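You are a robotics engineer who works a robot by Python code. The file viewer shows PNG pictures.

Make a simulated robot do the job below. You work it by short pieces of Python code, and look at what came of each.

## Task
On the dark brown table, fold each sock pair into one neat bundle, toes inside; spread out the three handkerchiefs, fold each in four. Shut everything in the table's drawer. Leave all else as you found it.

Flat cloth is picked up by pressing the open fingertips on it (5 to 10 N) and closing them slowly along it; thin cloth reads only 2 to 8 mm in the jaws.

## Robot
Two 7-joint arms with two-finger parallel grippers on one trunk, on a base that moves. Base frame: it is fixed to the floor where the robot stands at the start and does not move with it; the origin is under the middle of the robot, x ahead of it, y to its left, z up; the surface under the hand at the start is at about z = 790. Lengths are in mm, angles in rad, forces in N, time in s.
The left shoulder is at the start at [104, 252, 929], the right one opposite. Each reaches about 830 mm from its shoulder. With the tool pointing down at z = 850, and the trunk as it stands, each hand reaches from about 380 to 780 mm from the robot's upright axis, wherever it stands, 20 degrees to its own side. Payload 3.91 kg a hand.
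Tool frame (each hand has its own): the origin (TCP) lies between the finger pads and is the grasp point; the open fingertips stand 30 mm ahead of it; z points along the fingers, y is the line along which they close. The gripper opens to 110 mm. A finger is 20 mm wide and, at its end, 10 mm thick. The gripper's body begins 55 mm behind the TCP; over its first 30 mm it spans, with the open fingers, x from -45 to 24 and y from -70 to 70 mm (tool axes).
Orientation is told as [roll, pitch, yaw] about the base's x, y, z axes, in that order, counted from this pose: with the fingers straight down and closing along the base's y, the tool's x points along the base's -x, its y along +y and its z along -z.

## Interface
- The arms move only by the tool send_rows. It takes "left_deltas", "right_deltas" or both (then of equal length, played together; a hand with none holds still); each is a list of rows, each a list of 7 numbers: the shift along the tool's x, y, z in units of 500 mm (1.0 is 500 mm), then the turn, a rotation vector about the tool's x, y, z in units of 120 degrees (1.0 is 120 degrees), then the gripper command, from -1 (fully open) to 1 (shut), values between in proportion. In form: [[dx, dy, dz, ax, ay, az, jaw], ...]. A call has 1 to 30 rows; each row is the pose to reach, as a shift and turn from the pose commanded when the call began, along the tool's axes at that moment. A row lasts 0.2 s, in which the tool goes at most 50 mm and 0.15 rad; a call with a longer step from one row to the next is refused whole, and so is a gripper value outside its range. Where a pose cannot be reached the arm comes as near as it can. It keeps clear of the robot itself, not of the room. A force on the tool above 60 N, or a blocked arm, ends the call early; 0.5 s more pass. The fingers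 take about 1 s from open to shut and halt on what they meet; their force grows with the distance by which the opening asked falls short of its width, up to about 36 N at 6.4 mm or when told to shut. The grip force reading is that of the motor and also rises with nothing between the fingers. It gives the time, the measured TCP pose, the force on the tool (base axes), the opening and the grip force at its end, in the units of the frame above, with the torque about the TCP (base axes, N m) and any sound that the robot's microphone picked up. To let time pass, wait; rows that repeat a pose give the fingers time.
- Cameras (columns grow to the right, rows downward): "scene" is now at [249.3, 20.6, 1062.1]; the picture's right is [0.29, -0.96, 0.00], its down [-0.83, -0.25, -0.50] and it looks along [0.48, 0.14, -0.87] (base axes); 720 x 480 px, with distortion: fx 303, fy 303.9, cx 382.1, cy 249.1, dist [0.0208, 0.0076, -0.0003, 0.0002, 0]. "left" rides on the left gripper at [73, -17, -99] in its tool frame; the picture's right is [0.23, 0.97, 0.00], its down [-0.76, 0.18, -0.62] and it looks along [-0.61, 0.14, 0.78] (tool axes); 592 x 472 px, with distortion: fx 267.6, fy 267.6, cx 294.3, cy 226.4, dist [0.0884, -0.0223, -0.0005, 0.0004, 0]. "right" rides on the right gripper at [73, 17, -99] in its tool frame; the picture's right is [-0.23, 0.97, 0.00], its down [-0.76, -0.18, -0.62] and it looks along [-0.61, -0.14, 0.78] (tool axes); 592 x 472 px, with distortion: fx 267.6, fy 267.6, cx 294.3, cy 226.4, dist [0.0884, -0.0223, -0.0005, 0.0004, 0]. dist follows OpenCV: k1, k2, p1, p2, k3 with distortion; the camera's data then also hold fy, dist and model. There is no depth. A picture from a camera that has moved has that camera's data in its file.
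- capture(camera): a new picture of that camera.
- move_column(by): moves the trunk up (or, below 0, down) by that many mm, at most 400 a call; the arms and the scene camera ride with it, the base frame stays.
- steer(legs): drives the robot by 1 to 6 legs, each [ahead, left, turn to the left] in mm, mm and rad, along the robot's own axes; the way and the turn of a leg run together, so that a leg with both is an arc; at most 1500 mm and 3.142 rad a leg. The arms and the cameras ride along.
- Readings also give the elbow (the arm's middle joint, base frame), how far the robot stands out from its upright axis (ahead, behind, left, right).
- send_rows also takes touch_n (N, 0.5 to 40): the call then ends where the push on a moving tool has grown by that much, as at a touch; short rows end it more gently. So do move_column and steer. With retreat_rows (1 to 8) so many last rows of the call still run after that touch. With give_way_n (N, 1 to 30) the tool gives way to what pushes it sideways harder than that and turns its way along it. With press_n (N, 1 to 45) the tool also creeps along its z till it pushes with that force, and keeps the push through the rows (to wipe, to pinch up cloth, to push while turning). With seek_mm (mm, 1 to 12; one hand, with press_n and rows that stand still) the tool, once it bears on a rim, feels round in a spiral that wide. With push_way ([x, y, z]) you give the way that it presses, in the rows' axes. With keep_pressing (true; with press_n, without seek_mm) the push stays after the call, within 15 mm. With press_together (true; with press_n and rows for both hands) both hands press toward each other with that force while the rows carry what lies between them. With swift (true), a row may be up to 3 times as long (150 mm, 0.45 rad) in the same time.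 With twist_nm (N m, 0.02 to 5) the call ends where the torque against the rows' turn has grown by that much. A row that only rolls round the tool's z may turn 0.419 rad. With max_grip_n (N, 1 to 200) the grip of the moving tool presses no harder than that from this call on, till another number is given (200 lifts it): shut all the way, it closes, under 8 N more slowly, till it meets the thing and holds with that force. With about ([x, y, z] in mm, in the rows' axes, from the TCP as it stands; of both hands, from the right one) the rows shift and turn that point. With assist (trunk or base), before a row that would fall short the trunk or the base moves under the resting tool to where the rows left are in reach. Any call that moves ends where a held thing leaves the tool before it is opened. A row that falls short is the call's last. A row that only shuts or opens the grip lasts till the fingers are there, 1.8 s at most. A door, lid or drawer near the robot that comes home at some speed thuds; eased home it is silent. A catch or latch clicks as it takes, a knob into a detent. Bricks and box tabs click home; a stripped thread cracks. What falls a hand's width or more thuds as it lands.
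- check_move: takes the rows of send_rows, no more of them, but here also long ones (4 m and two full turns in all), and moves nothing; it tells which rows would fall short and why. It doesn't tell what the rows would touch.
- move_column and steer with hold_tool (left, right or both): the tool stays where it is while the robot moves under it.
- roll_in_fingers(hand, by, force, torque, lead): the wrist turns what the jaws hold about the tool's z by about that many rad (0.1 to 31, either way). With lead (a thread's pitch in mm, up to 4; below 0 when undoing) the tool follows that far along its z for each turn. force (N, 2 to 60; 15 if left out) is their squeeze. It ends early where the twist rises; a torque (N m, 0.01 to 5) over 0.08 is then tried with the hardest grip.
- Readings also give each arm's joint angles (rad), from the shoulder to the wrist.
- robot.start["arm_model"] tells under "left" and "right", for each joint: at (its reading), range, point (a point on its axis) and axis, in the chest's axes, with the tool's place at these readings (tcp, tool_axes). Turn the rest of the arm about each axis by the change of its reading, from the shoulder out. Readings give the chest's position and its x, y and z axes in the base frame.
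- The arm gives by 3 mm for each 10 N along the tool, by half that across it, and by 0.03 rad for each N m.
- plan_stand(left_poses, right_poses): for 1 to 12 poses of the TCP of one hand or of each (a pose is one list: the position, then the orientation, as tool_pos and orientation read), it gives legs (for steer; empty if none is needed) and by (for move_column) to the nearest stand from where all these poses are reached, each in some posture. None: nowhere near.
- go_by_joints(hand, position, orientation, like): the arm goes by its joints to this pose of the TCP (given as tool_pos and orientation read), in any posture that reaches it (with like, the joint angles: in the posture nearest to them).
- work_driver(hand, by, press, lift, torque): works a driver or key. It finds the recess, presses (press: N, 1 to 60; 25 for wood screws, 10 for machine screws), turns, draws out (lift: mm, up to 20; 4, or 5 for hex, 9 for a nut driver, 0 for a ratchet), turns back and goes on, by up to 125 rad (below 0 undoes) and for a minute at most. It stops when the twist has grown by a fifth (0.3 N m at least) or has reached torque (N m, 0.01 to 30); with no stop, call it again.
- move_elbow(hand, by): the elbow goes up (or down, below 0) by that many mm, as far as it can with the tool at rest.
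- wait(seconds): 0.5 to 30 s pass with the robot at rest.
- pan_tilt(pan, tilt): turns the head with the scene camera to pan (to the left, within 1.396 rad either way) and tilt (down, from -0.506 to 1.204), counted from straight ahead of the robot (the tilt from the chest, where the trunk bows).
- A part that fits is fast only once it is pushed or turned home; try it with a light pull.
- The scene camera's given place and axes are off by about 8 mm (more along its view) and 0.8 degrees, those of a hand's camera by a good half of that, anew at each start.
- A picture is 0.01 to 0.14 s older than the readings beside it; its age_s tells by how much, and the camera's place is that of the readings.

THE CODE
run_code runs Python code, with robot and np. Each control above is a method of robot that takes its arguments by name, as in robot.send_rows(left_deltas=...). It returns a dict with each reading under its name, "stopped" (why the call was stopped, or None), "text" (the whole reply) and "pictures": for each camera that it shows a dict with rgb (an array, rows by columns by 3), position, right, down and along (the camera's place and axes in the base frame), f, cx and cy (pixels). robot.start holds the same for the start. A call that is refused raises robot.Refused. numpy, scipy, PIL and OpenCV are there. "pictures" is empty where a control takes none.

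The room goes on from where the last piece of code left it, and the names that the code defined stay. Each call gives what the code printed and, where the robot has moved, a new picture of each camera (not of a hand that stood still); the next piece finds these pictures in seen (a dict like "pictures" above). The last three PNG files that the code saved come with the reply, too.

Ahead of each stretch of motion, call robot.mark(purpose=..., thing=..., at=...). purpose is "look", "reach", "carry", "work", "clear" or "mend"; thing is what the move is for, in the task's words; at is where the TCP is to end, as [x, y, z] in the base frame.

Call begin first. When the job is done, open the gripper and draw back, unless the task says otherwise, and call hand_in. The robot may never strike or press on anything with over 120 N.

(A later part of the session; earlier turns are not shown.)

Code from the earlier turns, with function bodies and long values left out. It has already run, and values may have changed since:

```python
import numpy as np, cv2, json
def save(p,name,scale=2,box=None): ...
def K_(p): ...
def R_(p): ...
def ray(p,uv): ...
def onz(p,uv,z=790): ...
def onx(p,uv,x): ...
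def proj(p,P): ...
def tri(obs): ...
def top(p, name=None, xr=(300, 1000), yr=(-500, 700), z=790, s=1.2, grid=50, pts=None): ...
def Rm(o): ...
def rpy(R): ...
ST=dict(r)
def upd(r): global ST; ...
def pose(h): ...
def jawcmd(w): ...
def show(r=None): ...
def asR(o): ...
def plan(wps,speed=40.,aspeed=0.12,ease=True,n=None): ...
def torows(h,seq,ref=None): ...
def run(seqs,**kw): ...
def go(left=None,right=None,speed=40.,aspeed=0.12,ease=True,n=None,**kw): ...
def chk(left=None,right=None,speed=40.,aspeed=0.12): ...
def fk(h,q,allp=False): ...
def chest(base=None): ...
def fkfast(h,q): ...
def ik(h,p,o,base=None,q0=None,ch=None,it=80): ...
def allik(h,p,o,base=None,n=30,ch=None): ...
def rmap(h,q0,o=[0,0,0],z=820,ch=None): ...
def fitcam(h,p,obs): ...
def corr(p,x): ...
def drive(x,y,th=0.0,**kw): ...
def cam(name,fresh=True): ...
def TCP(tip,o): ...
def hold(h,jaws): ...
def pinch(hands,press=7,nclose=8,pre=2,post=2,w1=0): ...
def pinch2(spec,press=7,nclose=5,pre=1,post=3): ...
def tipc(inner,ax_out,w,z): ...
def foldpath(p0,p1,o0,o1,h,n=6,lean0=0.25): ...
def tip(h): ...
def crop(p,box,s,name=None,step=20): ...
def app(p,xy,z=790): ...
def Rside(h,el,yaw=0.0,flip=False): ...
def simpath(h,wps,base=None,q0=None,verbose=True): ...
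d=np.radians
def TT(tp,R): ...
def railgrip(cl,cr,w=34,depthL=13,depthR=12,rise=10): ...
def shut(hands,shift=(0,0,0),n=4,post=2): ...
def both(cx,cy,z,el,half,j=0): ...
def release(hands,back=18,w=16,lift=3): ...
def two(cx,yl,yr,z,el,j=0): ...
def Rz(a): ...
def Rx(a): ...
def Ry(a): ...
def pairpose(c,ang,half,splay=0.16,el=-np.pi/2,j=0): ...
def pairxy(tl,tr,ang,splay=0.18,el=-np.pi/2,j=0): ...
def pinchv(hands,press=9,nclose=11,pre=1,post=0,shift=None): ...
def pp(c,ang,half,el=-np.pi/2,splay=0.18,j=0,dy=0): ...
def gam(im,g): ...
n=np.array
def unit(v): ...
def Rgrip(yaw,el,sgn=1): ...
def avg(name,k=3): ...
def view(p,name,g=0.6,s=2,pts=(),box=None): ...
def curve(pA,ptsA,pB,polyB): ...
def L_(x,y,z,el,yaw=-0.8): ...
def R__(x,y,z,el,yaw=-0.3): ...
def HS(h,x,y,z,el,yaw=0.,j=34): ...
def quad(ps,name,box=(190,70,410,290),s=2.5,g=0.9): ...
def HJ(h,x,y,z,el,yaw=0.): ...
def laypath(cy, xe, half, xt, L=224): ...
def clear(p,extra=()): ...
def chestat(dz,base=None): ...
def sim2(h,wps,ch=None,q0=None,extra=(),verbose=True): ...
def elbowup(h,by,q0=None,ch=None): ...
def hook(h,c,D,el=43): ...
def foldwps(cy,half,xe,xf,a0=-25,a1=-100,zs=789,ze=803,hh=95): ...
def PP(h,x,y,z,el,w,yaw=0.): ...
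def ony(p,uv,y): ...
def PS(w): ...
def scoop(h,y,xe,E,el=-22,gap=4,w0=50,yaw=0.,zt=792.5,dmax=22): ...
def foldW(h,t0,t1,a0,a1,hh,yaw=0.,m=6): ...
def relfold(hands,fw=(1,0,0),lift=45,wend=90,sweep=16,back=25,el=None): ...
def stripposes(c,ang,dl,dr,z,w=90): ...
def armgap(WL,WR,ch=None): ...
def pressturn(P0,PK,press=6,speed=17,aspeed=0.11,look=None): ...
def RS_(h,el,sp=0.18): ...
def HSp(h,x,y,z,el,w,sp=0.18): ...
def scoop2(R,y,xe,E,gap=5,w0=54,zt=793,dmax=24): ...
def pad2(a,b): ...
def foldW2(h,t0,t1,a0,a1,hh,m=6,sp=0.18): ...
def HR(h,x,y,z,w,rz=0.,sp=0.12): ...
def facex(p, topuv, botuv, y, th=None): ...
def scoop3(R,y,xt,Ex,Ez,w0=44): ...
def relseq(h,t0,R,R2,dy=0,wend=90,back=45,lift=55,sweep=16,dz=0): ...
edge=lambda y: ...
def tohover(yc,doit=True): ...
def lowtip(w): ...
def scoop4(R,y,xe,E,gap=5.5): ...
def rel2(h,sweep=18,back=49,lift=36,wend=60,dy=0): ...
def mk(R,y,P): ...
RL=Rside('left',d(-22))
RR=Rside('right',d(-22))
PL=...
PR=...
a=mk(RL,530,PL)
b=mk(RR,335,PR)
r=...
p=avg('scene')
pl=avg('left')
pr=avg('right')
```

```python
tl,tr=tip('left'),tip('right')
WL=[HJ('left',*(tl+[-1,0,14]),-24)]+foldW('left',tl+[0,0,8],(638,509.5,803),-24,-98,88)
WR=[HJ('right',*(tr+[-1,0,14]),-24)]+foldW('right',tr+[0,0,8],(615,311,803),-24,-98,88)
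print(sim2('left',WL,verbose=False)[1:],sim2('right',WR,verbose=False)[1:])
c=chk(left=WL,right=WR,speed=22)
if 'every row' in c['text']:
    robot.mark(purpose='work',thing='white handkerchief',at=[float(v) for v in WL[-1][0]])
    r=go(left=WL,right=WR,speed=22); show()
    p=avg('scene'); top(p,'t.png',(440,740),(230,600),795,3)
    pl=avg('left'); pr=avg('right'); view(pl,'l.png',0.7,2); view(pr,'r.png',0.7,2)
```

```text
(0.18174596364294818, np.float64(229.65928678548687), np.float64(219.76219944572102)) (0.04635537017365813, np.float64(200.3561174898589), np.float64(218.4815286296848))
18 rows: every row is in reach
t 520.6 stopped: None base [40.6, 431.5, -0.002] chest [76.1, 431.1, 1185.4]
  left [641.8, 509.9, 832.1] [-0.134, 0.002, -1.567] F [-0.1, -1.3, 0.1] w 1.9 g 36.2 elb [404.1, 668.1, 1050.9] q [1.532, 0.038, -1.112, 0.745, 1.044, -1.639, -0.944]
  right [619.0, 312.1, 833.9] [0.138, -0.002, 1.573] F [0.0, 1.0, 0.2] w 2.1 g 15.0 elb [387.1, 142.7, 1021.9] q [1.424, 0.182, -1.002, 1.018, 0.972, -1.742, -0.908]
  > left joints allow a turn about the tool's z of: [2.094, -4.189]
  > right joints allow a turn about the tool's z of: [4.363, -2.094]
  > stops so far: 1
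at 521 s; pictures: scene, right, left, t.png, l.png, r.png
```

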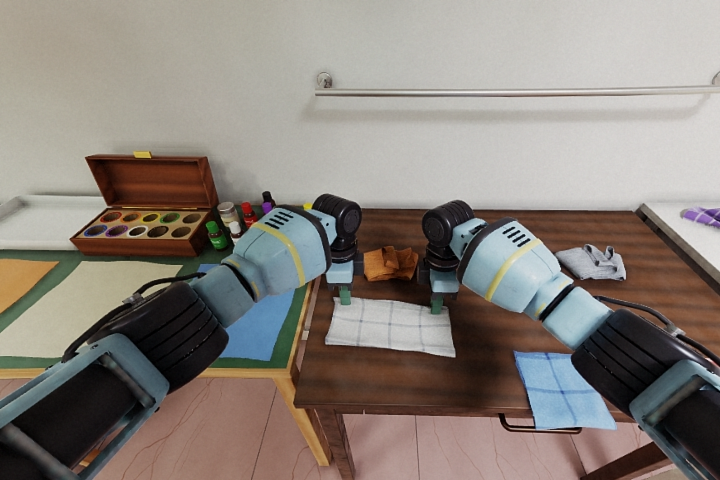

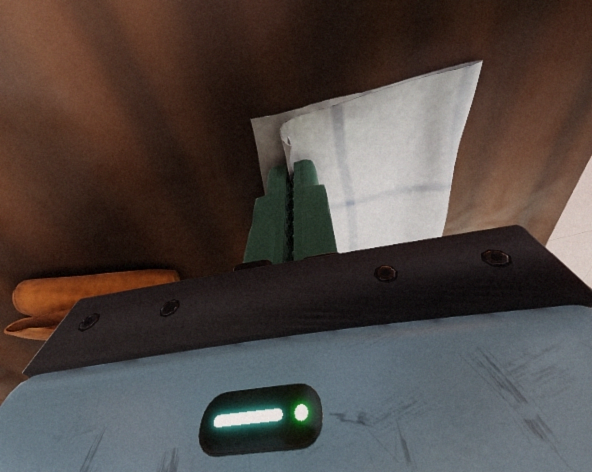

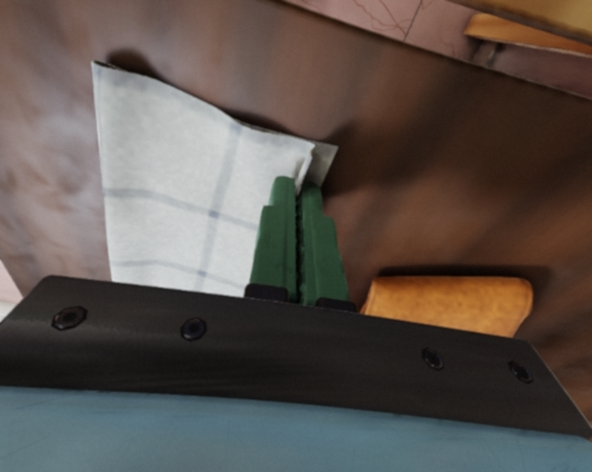

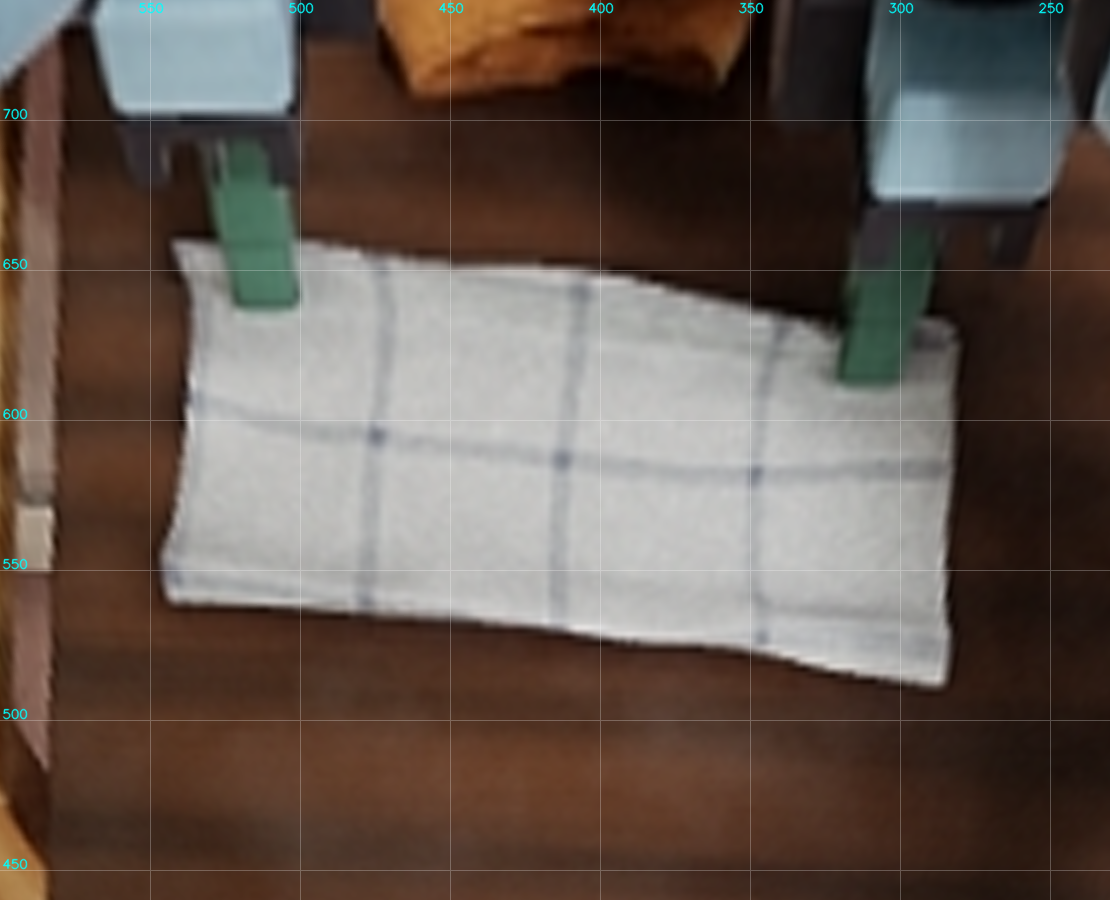

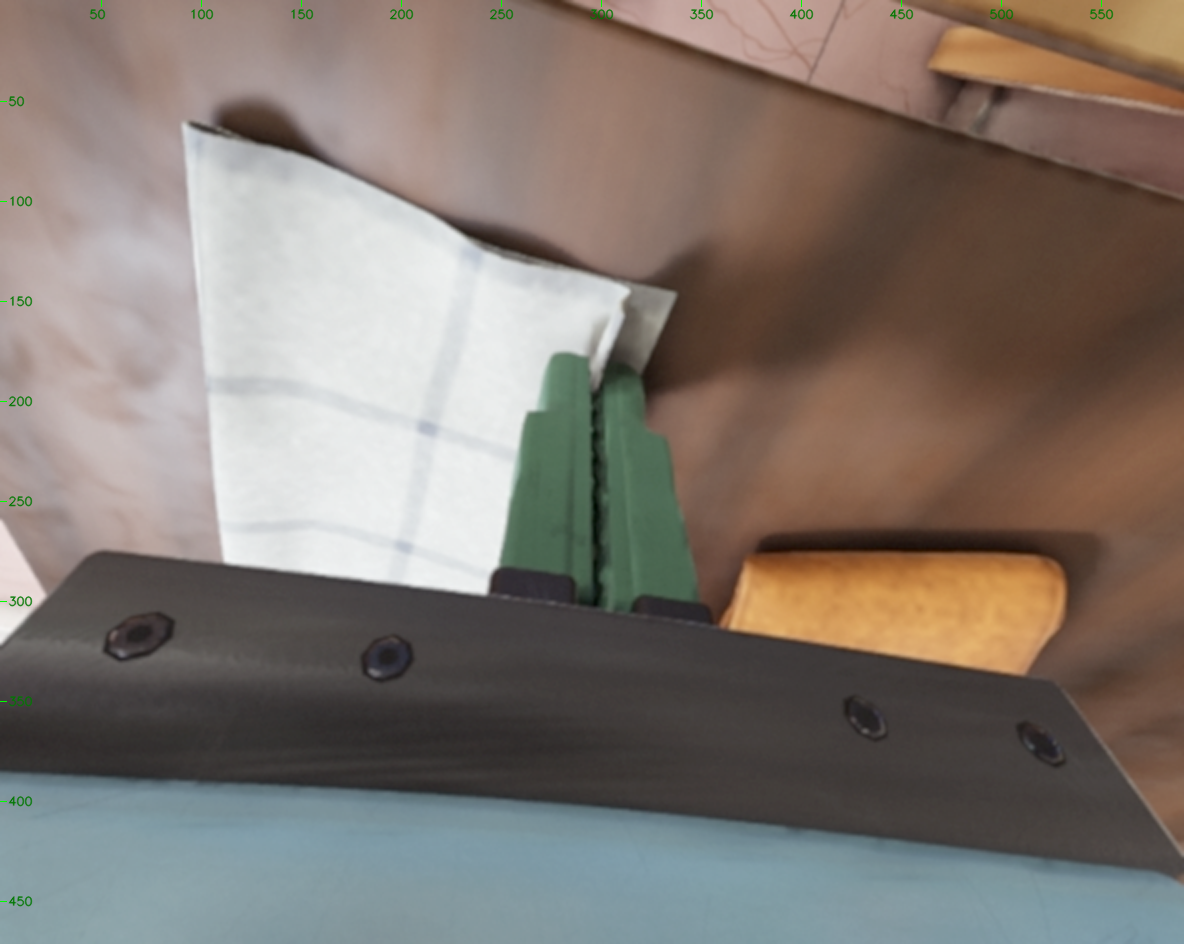

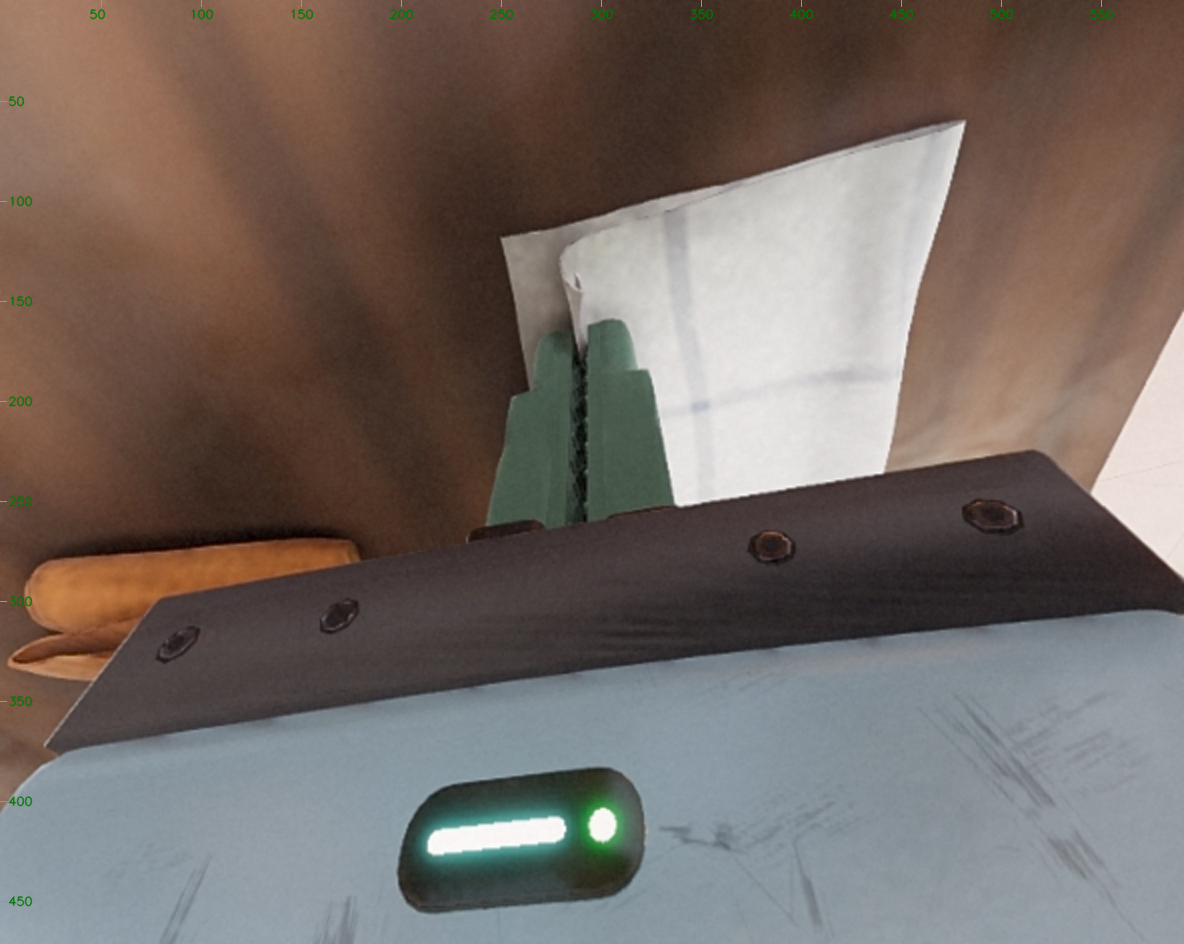

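```python
a=relseq('left',tip('left'),pose('left')[1],Rz(-0.05)@Rside('left',d(-90)),dy=-6,sweep=17,back=63,lift=42)
b=relseq('right',tip('right'),pose('right')[1],Rz(-0.05)@Rside('right',d(-90)),dy=-5,sweep=20,back=63,lift=42)
c=robot.check_move(left_deltas=torows('left',a),right_deltas=torows('right',b)); print(c['text'])
if 'every row' in c['text']:
    robot.mark(purpose='clear',thing='white handkerchief',at=[float(v) for v in a[-1][0]])
    r=run({'left':a,'right':b}); show()
    p=avg('scene'); top(p,'t.png',(440,740),(230,600),795,3)
    pl=avg('left'); pr=avg('right'); view(pl,'l.png',0.7,2); view(pr,'r.png',0.7,2)
```

```text
every row is in reach
t 522.8 stopped: None base [40.7, 431.5, -0.002] chest [76.5, 431.2, 1185.0]
  left [592.5, 505.5, 875.0] [-0.002, -0.002, -1.618] F [0.1, 0.2, 0.0] w 90.1 g 0.1 elb [392.2, 737.0, 1032.2] q [1.468, 0.248, -1.127, 1.337, 1.03, -1.728, -0.677]
  right [572.0, 306.3, 875.4] [-0.002, 0.003, 1.522] F [0.4, 0.3, 0.0] w 90.3 g 0.1 elb [363.2, 88.1, 1002.0] q [1.333, 0.346, -0.963, 1.511, 0.934, -1.84, -0.634]
  > left joints allow a turn about the tool's z of: [2.269, -4.014]
  > right joints allow a turn about the tool's z of: [3.84, -2.443]
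  > stops so far: 1
at 523 s; pictures: scene, right, left, t.png, l.png, r.png
```

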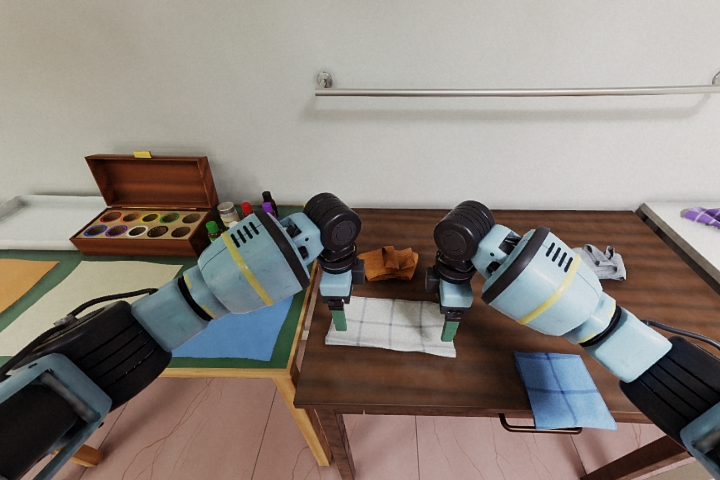

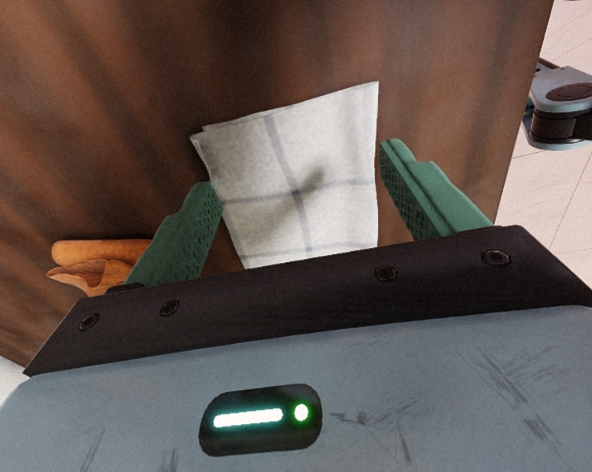

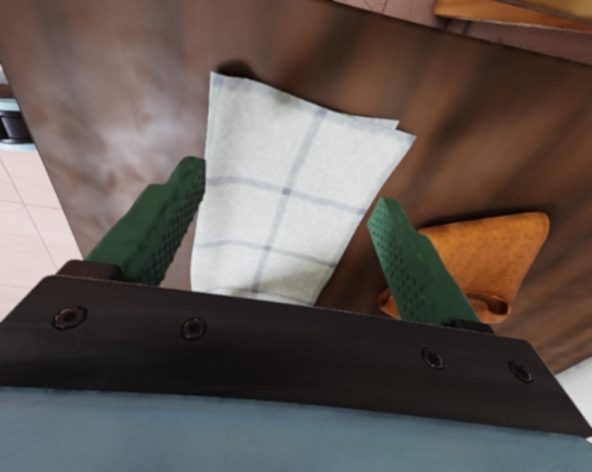

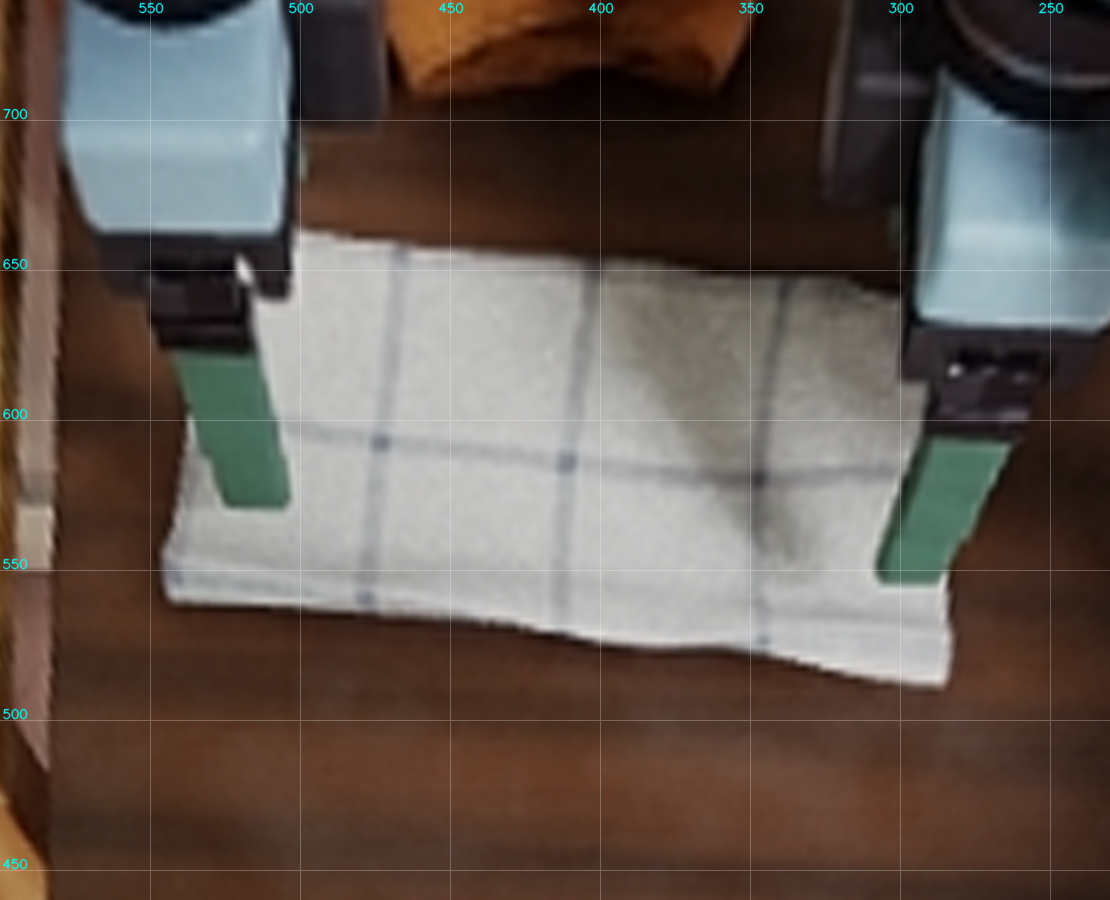

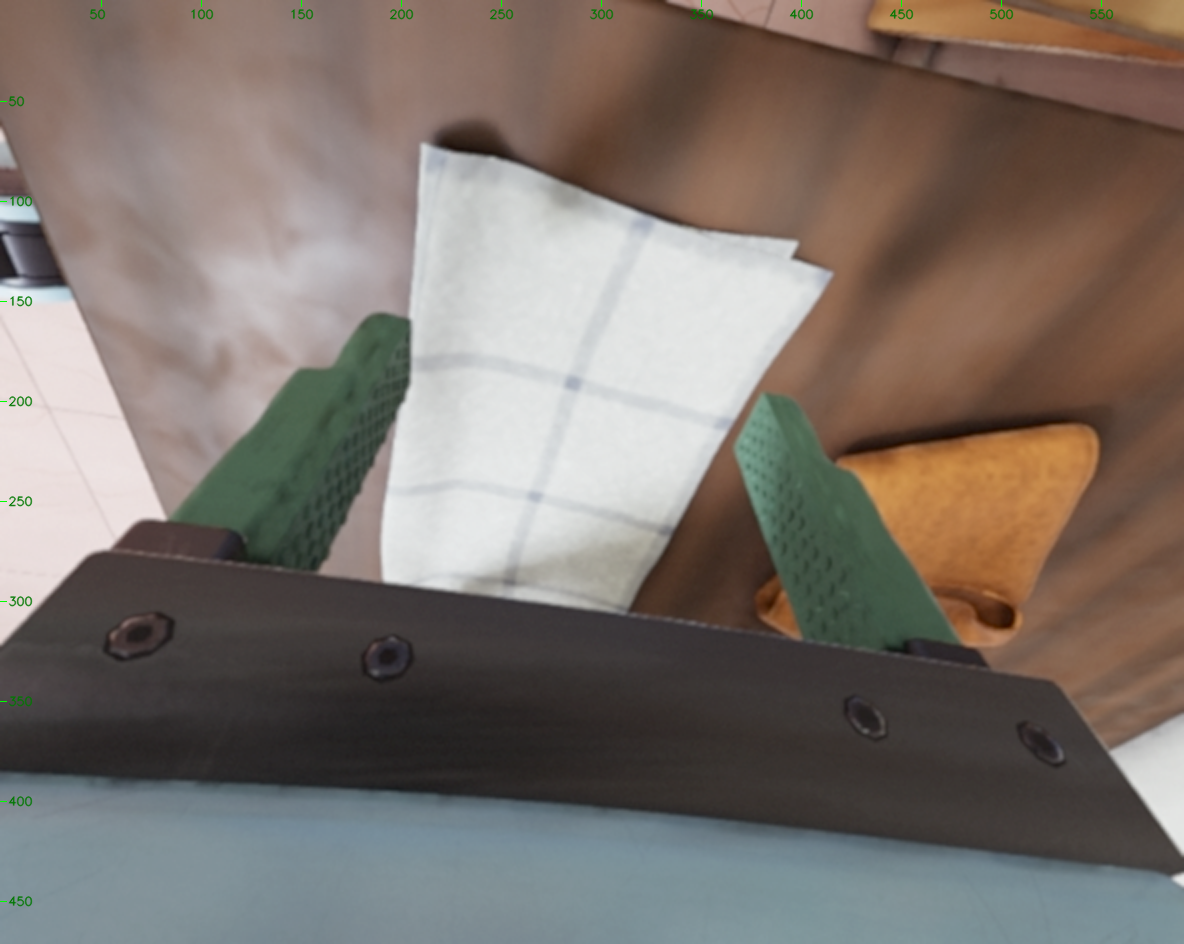

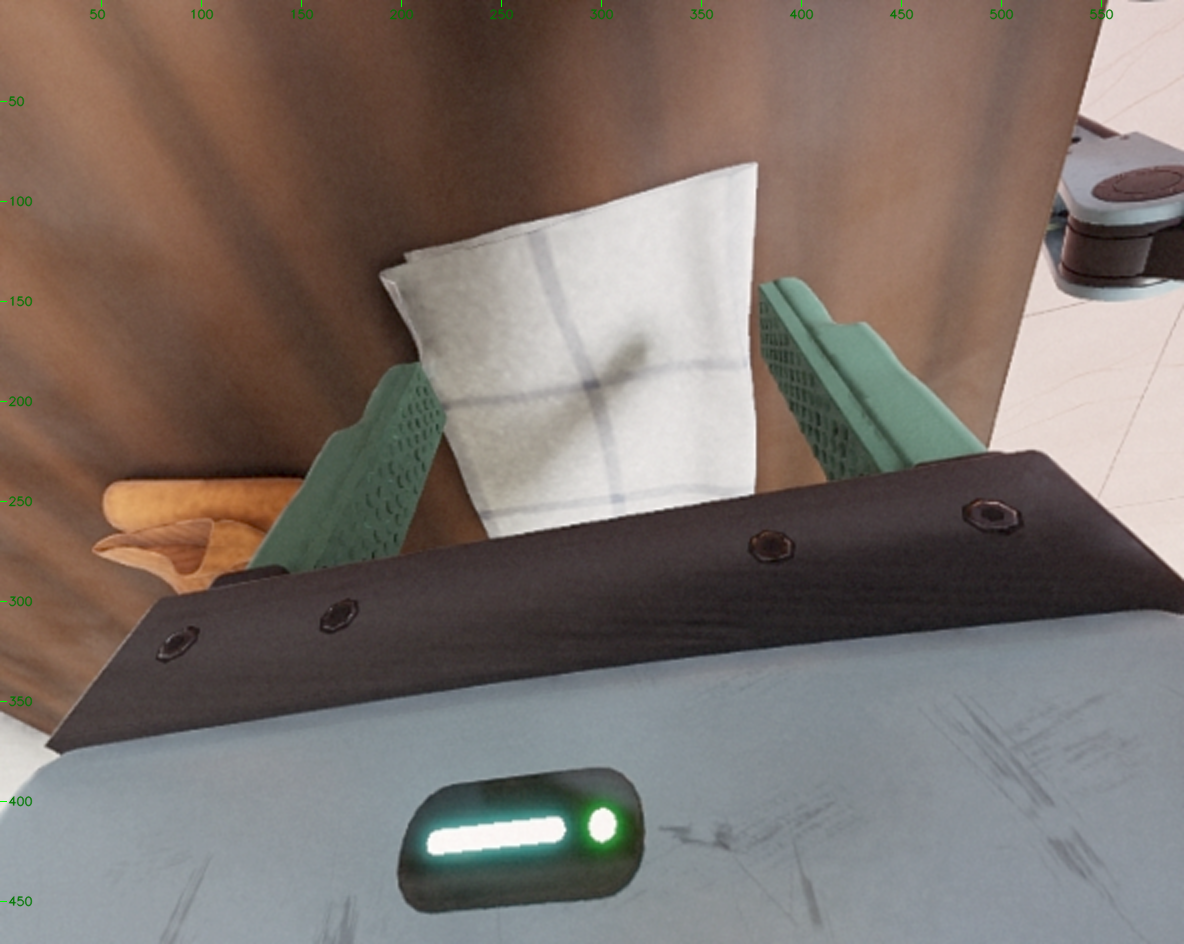

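```python
for nm,pp,uv,z in [('Ln',pl,(211,71),803),('Lfb',pl,(399,119),794),('Lft',pl,(416,135),797),('Rn',pr,(378,81),798),('Rft',pr,(190,135),799),('Rfb',pr,(202,125),794)]: print(nm,onz(pp,uv,z))
c0=(586,411); a0=-0.10; aT=np.pi/2-0.025
P0=stripposes(c0,a0,92,106,803)
xf=edge(402)+106
keys=[((576,408),d(17)),((562,405),d(40)),((549,403),d(61)),((538,402),d(79)),((xf+2.5,402),aT-0.03),((xf,402),aT)]
PK=[stripposes(c,a,92,107.5,794) for c,a in keys]
WL=[P0[0]]+[a for a,b in PK]; WR=[P0[1]]+[b for a,b in PK]
print(xf,armgap(WL,WR))
print(sim2('left',WL,verbose=False)[1:],sim2('right',WR,verbose=False)[1:])
c=chk(left=WL,right=WR,speed=25)
```

```text
Ln [541.17 546.5  803.  ]
Lfb [651.63 539.24 794.  ]
Lft [664.75 532.65 797.  ]
Rn [514.44 284.56 798.  ]
Rft [635.08 281.48 799.  ]
Rfb [626.52 278.95 794.  ]
529.0872340425532 [(198, 0), (200, 0), (200, 0), (183, 0), (151, 0), (136, 0), (133, 0)]
(0.2968321877507767, np.float64(186.94479993217809), np.float64(170.37591850500232)) (0.29411410693227896, np.float64(204.6599847696484), np.float64(206.4075391494423))
19 rows: every row is in reach
at 523 s; pictures: scene
```

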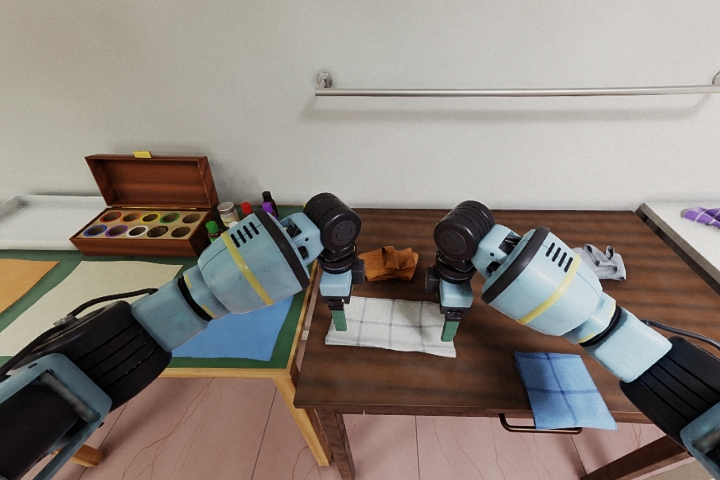

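```python
robot.mark(purpose='work',thing='white handkerchief',at=[float(v) for v in PK[-1][0][0]])
r=pressturn(P0,PK); show()
p=avg('scene'); top(p,'t.png',(340,760),(200,620),794,2.2)
WL,WR=tohover(402)
print(armgap(WL,WR)); print(sim2('left',WL,verbose=False)[1:],sim2('right',WR,verbose=False)[1:])
c=chk(left=WL,right=WR,speed=36)
```

```text
pressed None [595.2 501.9 793.3] [575.5 305.7 793.5] [0.1, 0.0, 2.0] [-0.1, -0.1, 2.5]
t 529.1 stopped: None base [40.6, 431.5, -0.002] chest [75.6, 431.3, 1185.2]
  left [436.5, 405.1, 823.3] [0.007, -0.004, -0.035] F [1.5, 0.7, 7.0] w 90.1 g 0.5 elb [300.1, 661.9, 913.9] q [1.005, 0.016, -0.991, 1.688, 0.553, -1.984, 1.105]
  right [636.3, 400.1, 823.9] [0.005, 0.0, 3.119] F [-0.6, 0.4, 5.5] w 89.5 g 0.1 elb [400.0, 206.1, 1045.1] q [1.524, 0.0, -1.22, 0.84, 1.014, -1.522, -2.349]
  > left joints allow a turn about the tool's z of: [4.538, -1.92]
  > right joints allow a turn about the tool's z of: [5.585, -0.698]
  > stops so far: 1
[(134, 0), (189, 0), (151, 0), (128, 0)]
(0.28033247346386697, np.float64(190.63812573373312), np.float64(177.19993372104324)) (0.2942024769436861, np.float64(205.61713321168588), np.float64(210.82463671507216))
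22 rows: every row is in reach
at 529 s; pictures: scene, right, left, t.png
```

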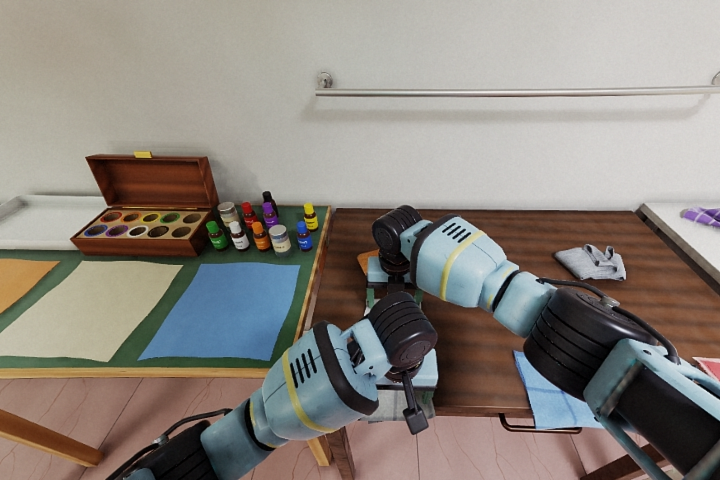

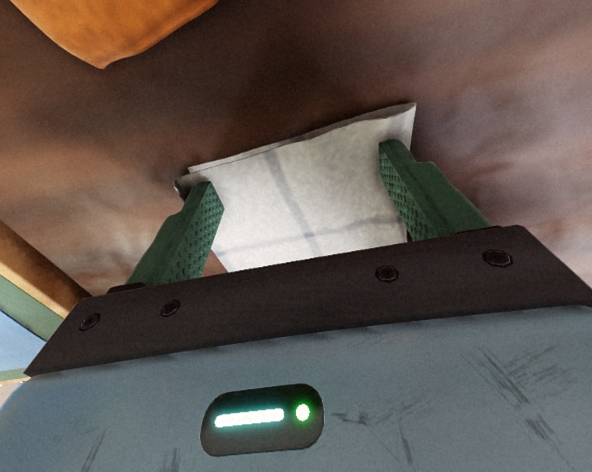

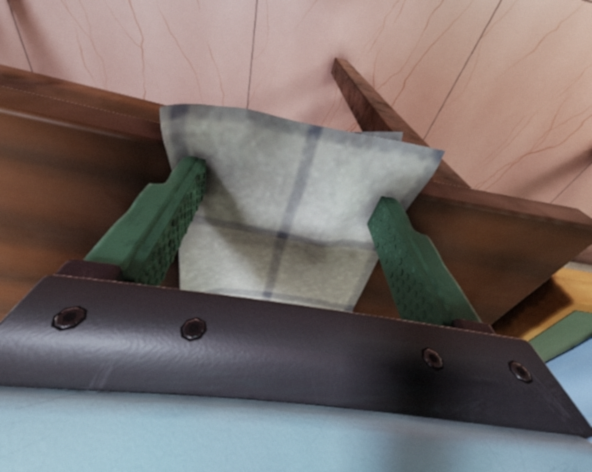

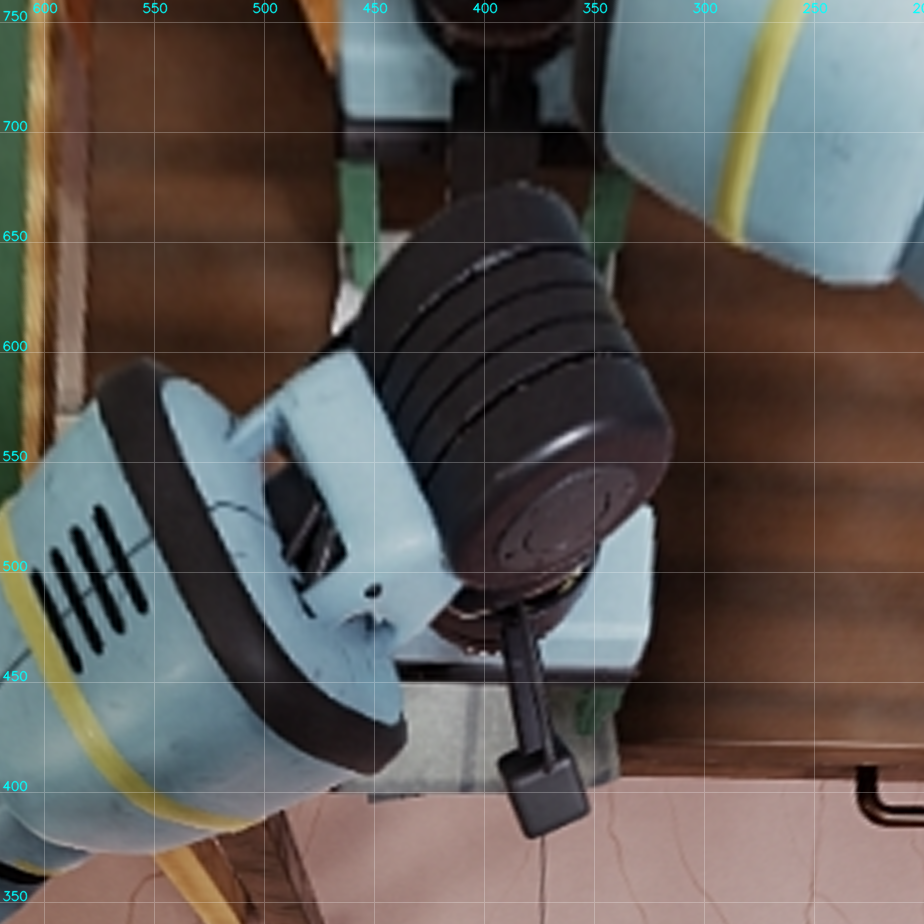

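```python
pl=cam('left')
for uv in [(160,106),(200,104),(243,108),(315,127),(402,132),(445,151)]: print(uv,onz(pl,uv,792).round(1),onz(pl,uv,785).round(1))
for uv in [(20,92),(100,115),(500,205),(560,220)]: print('edge',uv,onz(pl,uv,791).round(1))
```

```text
(160, 106) [405.6 342.9 792. ] [408.  340.1 785. ]
(200, 104) [401.3 359.  792. ] [403.6 357.2 785. ]
(243, 108) [399.3 376.6 792. ] [401.4 375.8 785. ]
(315, 127) [401.  408.6 792. ] [403.3 409.6 785. ]
(402, 132) [396.4 447.6 792. ] [398.3 450.9 785. ]
(445, 151) [401.4 471.1 792. ] [403.6 475.7 785. ]
edge (20, 92) [412.2 290.3 791. ]
edge (100, 115) [415.  317.8 791. ]
edge (500, 205) [424.8 516.5 791. ]
edge (560, 220) [428.3 554.  791. ]
at 529 s; pictures: none, as the robot has not moved
```

```python
WL,WR=tohover(403)
WL[-1]=HSp('left',edge(403)-35,445,792,-22,54); WR[-1]=HSp('right',edge(403)-35,361,792,-22,54)
print(armgap(WL,WR)); c=chk(left=WL,right=WR,speed=36)
if 'every row' in c['text']:
    robot.mark(purpose='reach',thing='white handkerchief',at=[float(v) for v in WL[-1][0]])
    r=go(left=WL,right=WR,speed=36); show()
    p=avg('scene'); top(p,'t.png',(340,720),(230,590),794,2.6)
    pl=avg('left'); pr=avg('right'); view(pl,'l.png',0.7,4,box=(200,60,440,310)); view(pr,'r.png',0.7,4,box=(160,50,400,300))
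```

```text
[(134, 0), (189, 0), (151, 0), (122, 0)]
22 rows: every row is in reach
t 534.0 stopped: None base [40.6, 431.5, -0.002] chest [76.1, 431.1, 1185.4]
  left [360.5, 449.9, 800.8] [1.19, -0.075, -1.733] F [0.0, 0.2, 0.2] w 55.0 g 0.1 elb [388.1, 668.0, 1016.0] q [1.527, 0.016, -2.438, 2.077, -0.195, -1.983, 0.785]
  right [359.8, 356.1, 801.8] [-1.185, -0.078, 1.738] F [1.5, 1.9, 0.2] w 53.5 g 0.0 elb [124.0, 19.1, 886.1] q [0.476, 0.586, -1.344, 2.183, -0.934, -1.237, -0.119]
  > left joints allow a turn about the tool's z of: [4.014, -3.316]
  > right joints allow a turn about the tool's z of: [2.443, -3.84]
  > stops so far: 1
at 534 s; pictures: scene, right, left, t.png, l.png, r.png
```

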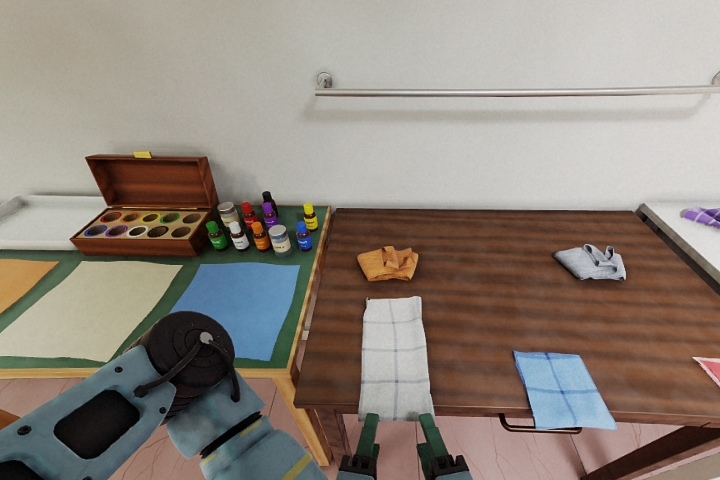

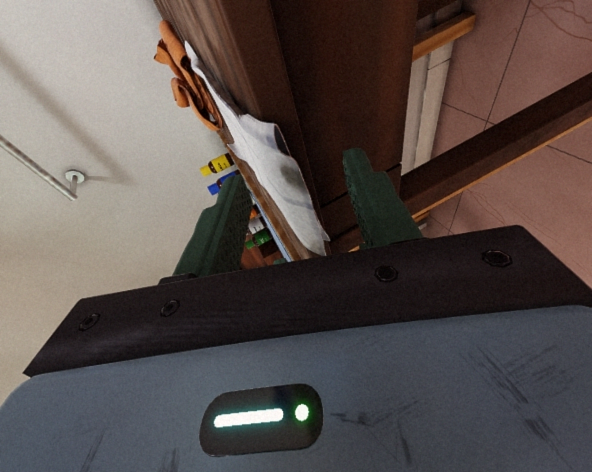

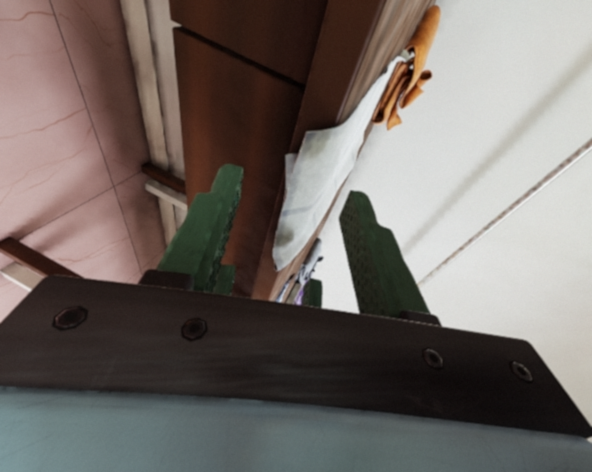

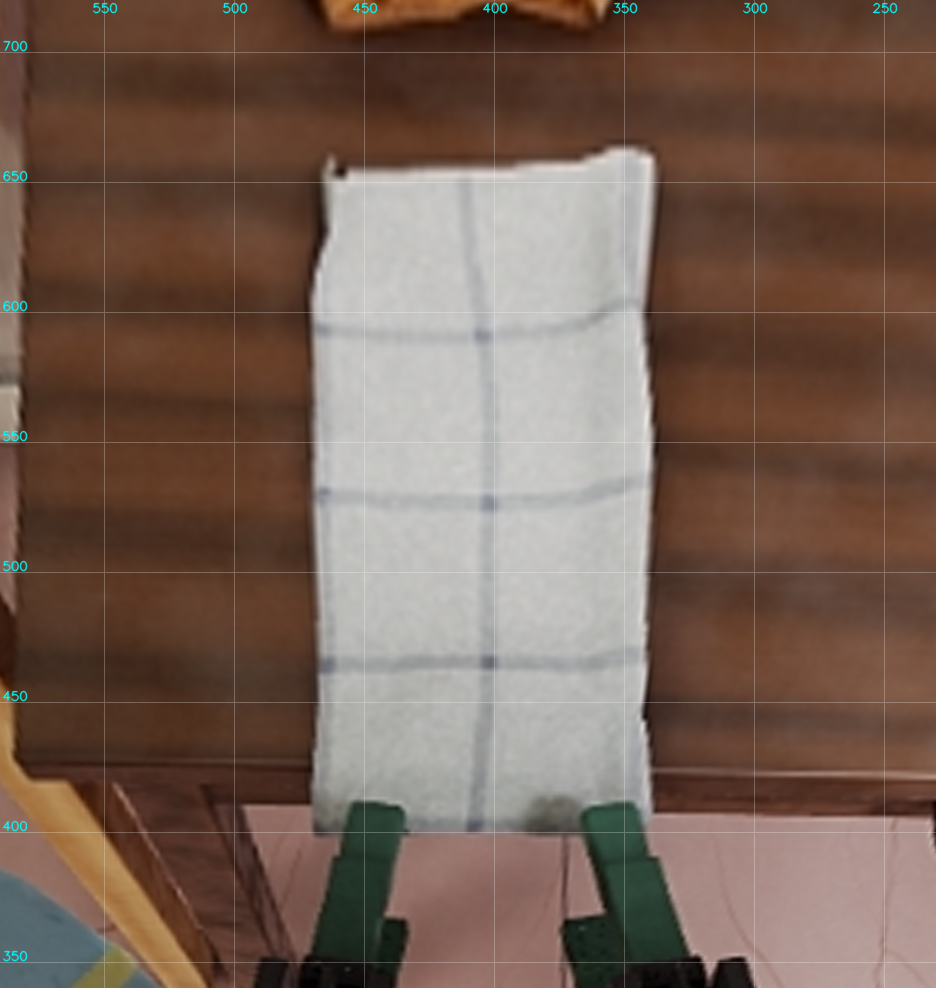

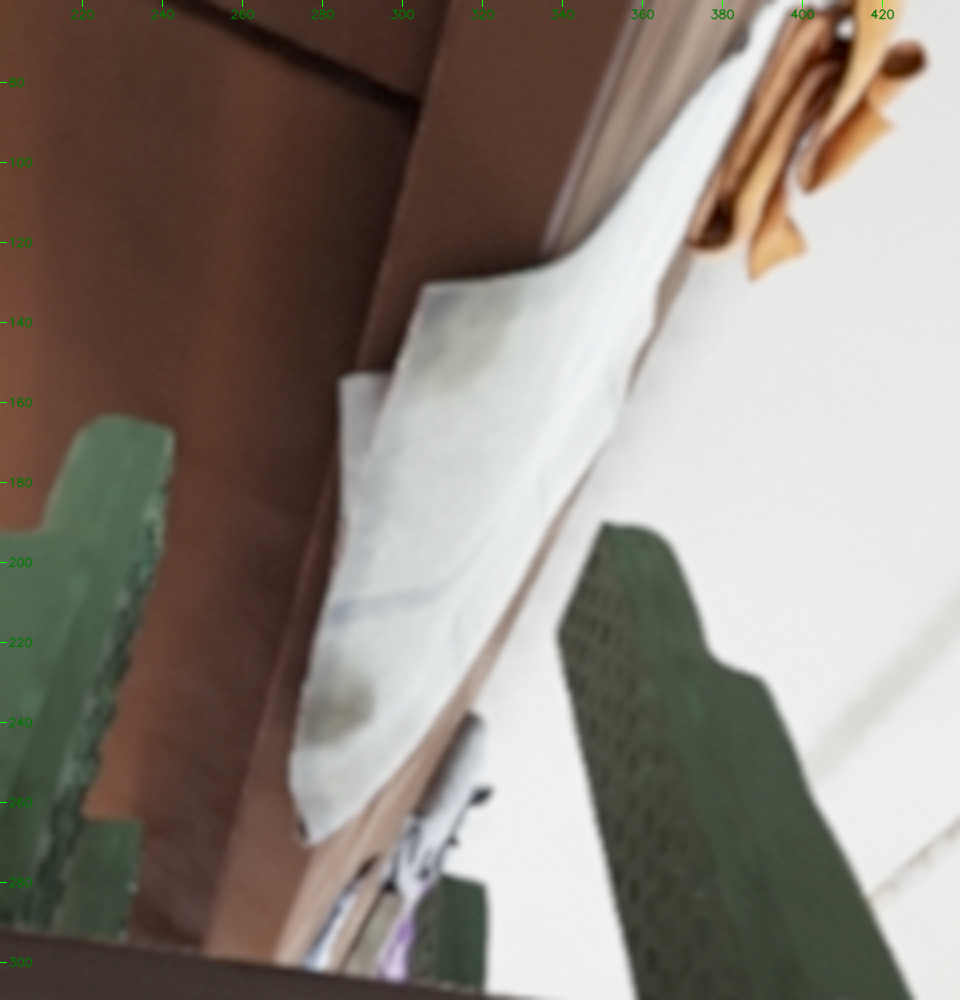

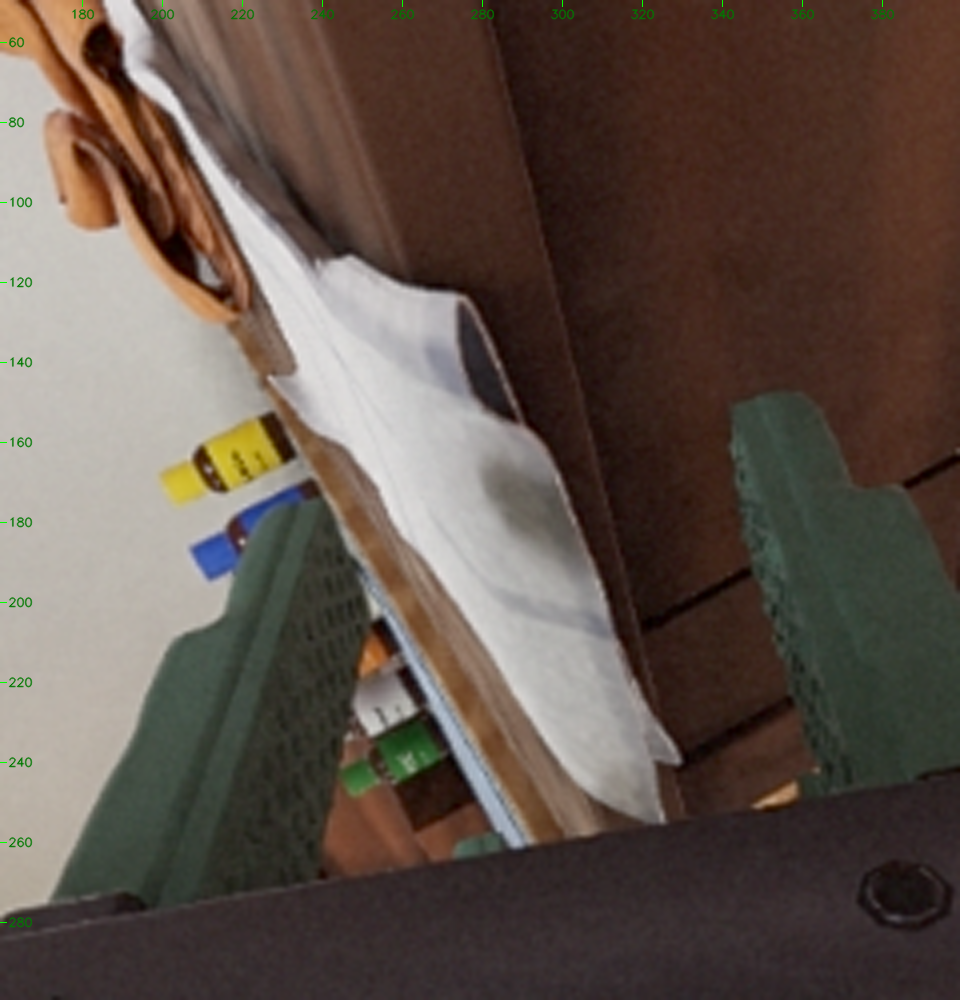

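```python
print('top L',tri([(pl,(305,130.5)),(pr,(325,255))]))
print('bot L',tri([(pl,(284,153.5)),(pr,(329.5,240))]))
print('mid',tri([(pl,(281.5,213)),(pr,(312.5,208))]))
print('R',tri([(pl,(277,271)),(pr,(275,124))]))
print('R2',tri([(pl,(272,250)),(pr,(294,160))]))
print(edge(445),edge(361))
```

```text
top L (array([406.23, 470.58, 780.37]), [array([-1.7, -0.5]), array([-1. ,  0.3])])
bot L (array([405.87, 453.28, 772.8 ]), [array([-1. , -0.3]), array([-0.7,  0.2])])
mid (array([406.4 , 409.03, 780.13]), [array([-1.4, -0.4]), array([-1.4,  0.4])])
R (array([407.7 , 339.82, 788.92]), [array([-2.5, -0.7]), array([-3.9,  1.5])])
R2 (array([407.21, 365.35, 782.  ]), [array([0.2, 0.1]), array([ 0.3, -0.1])])
424.32234042553193 422.09962962962965
at 534 s; pictures: none, as the robot has not moved
```

```python
PL=[(405,762,52),(416,763,48),(417,768,43),(414.5,773,37),(415.5,779,30),(417,785,22),(417.5,790.5,15),(417.5,794.5,7),(417.5,797.5,0),(417.5,797.5,0),(417.5,797.5,0)]
PR=[(404,767,48),(414.5,768,44),(416,772,39),(416.3,777,33),(416.3,781.5,28),(416.3,786,22),(416.3,790.5,15),(416.3,794.5,7),(416.3,797.5,0),(416.3,797.5,0),(416.3,797.5,0)]
a=mk(RS_('left',-22),444,PL); b=mk(RS_('right',-22),360,PR)
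robot.mark(purpose='reach',thing='white handkerchief',at=[float(v) for v in a[-1][0]])
r=run({'left':a[:6],'right':b[:6]},touch_n=6); print(r['stopped'],tip('left'),tip('right'),ST['left_force'],ST['right_force'])
if not r['stopped']:
    r=run({'left':a[6:],'right':b[6:]})
show()
p=avg('scene'); top(p,'t.png',(340,720),(230,590),794,2.6)
pl=avg('left'); pr=avg('right'); view(pl,'l.png',0.7,4,box=(200,80,440,300)); view(pr,'r.png',0.7,4,box=(160,60,400,280))
```

```text
None [420.94 444.22 794.74] [421.26 359.34 795.73] [-0.1, 0.1, 0.3] [1.9, 1.5, 0.2]
t 537.8 stopped: None base [40.6, 431.5, -0.002] chest [76.0, 431.5, 1185.9]
  left [390.5, 449.3, 808.2] [1.197, -0.068, -1.737] F [0.1, 0.1, 0.5] w 2.1 g 36.4 elb [358.8, 737.0, 980.1] q [1.37, 0.239, -2.183, 2.061, -0.424, -1.812, 0.468]
  right [388.3, 355.1, 808.4] [-1.192, -0.063, 1.738] F [1.7, 1.4, 0.5] w 2.1 g 35.9 elb [142.0, 21.1, 888.1] q [0.531, 0.578, -1.309, 2.168, -0.86, -1.222, -0.154]
  > left joints allow a turn about the tool's z of: [4.014, -3.491]
  > right joints allow a turn about the tool's z of: [2.618, -3.84]
  > stops so far: 1
at 538 s; pictures: scene, right, left, t.png, l.png, r.png
```

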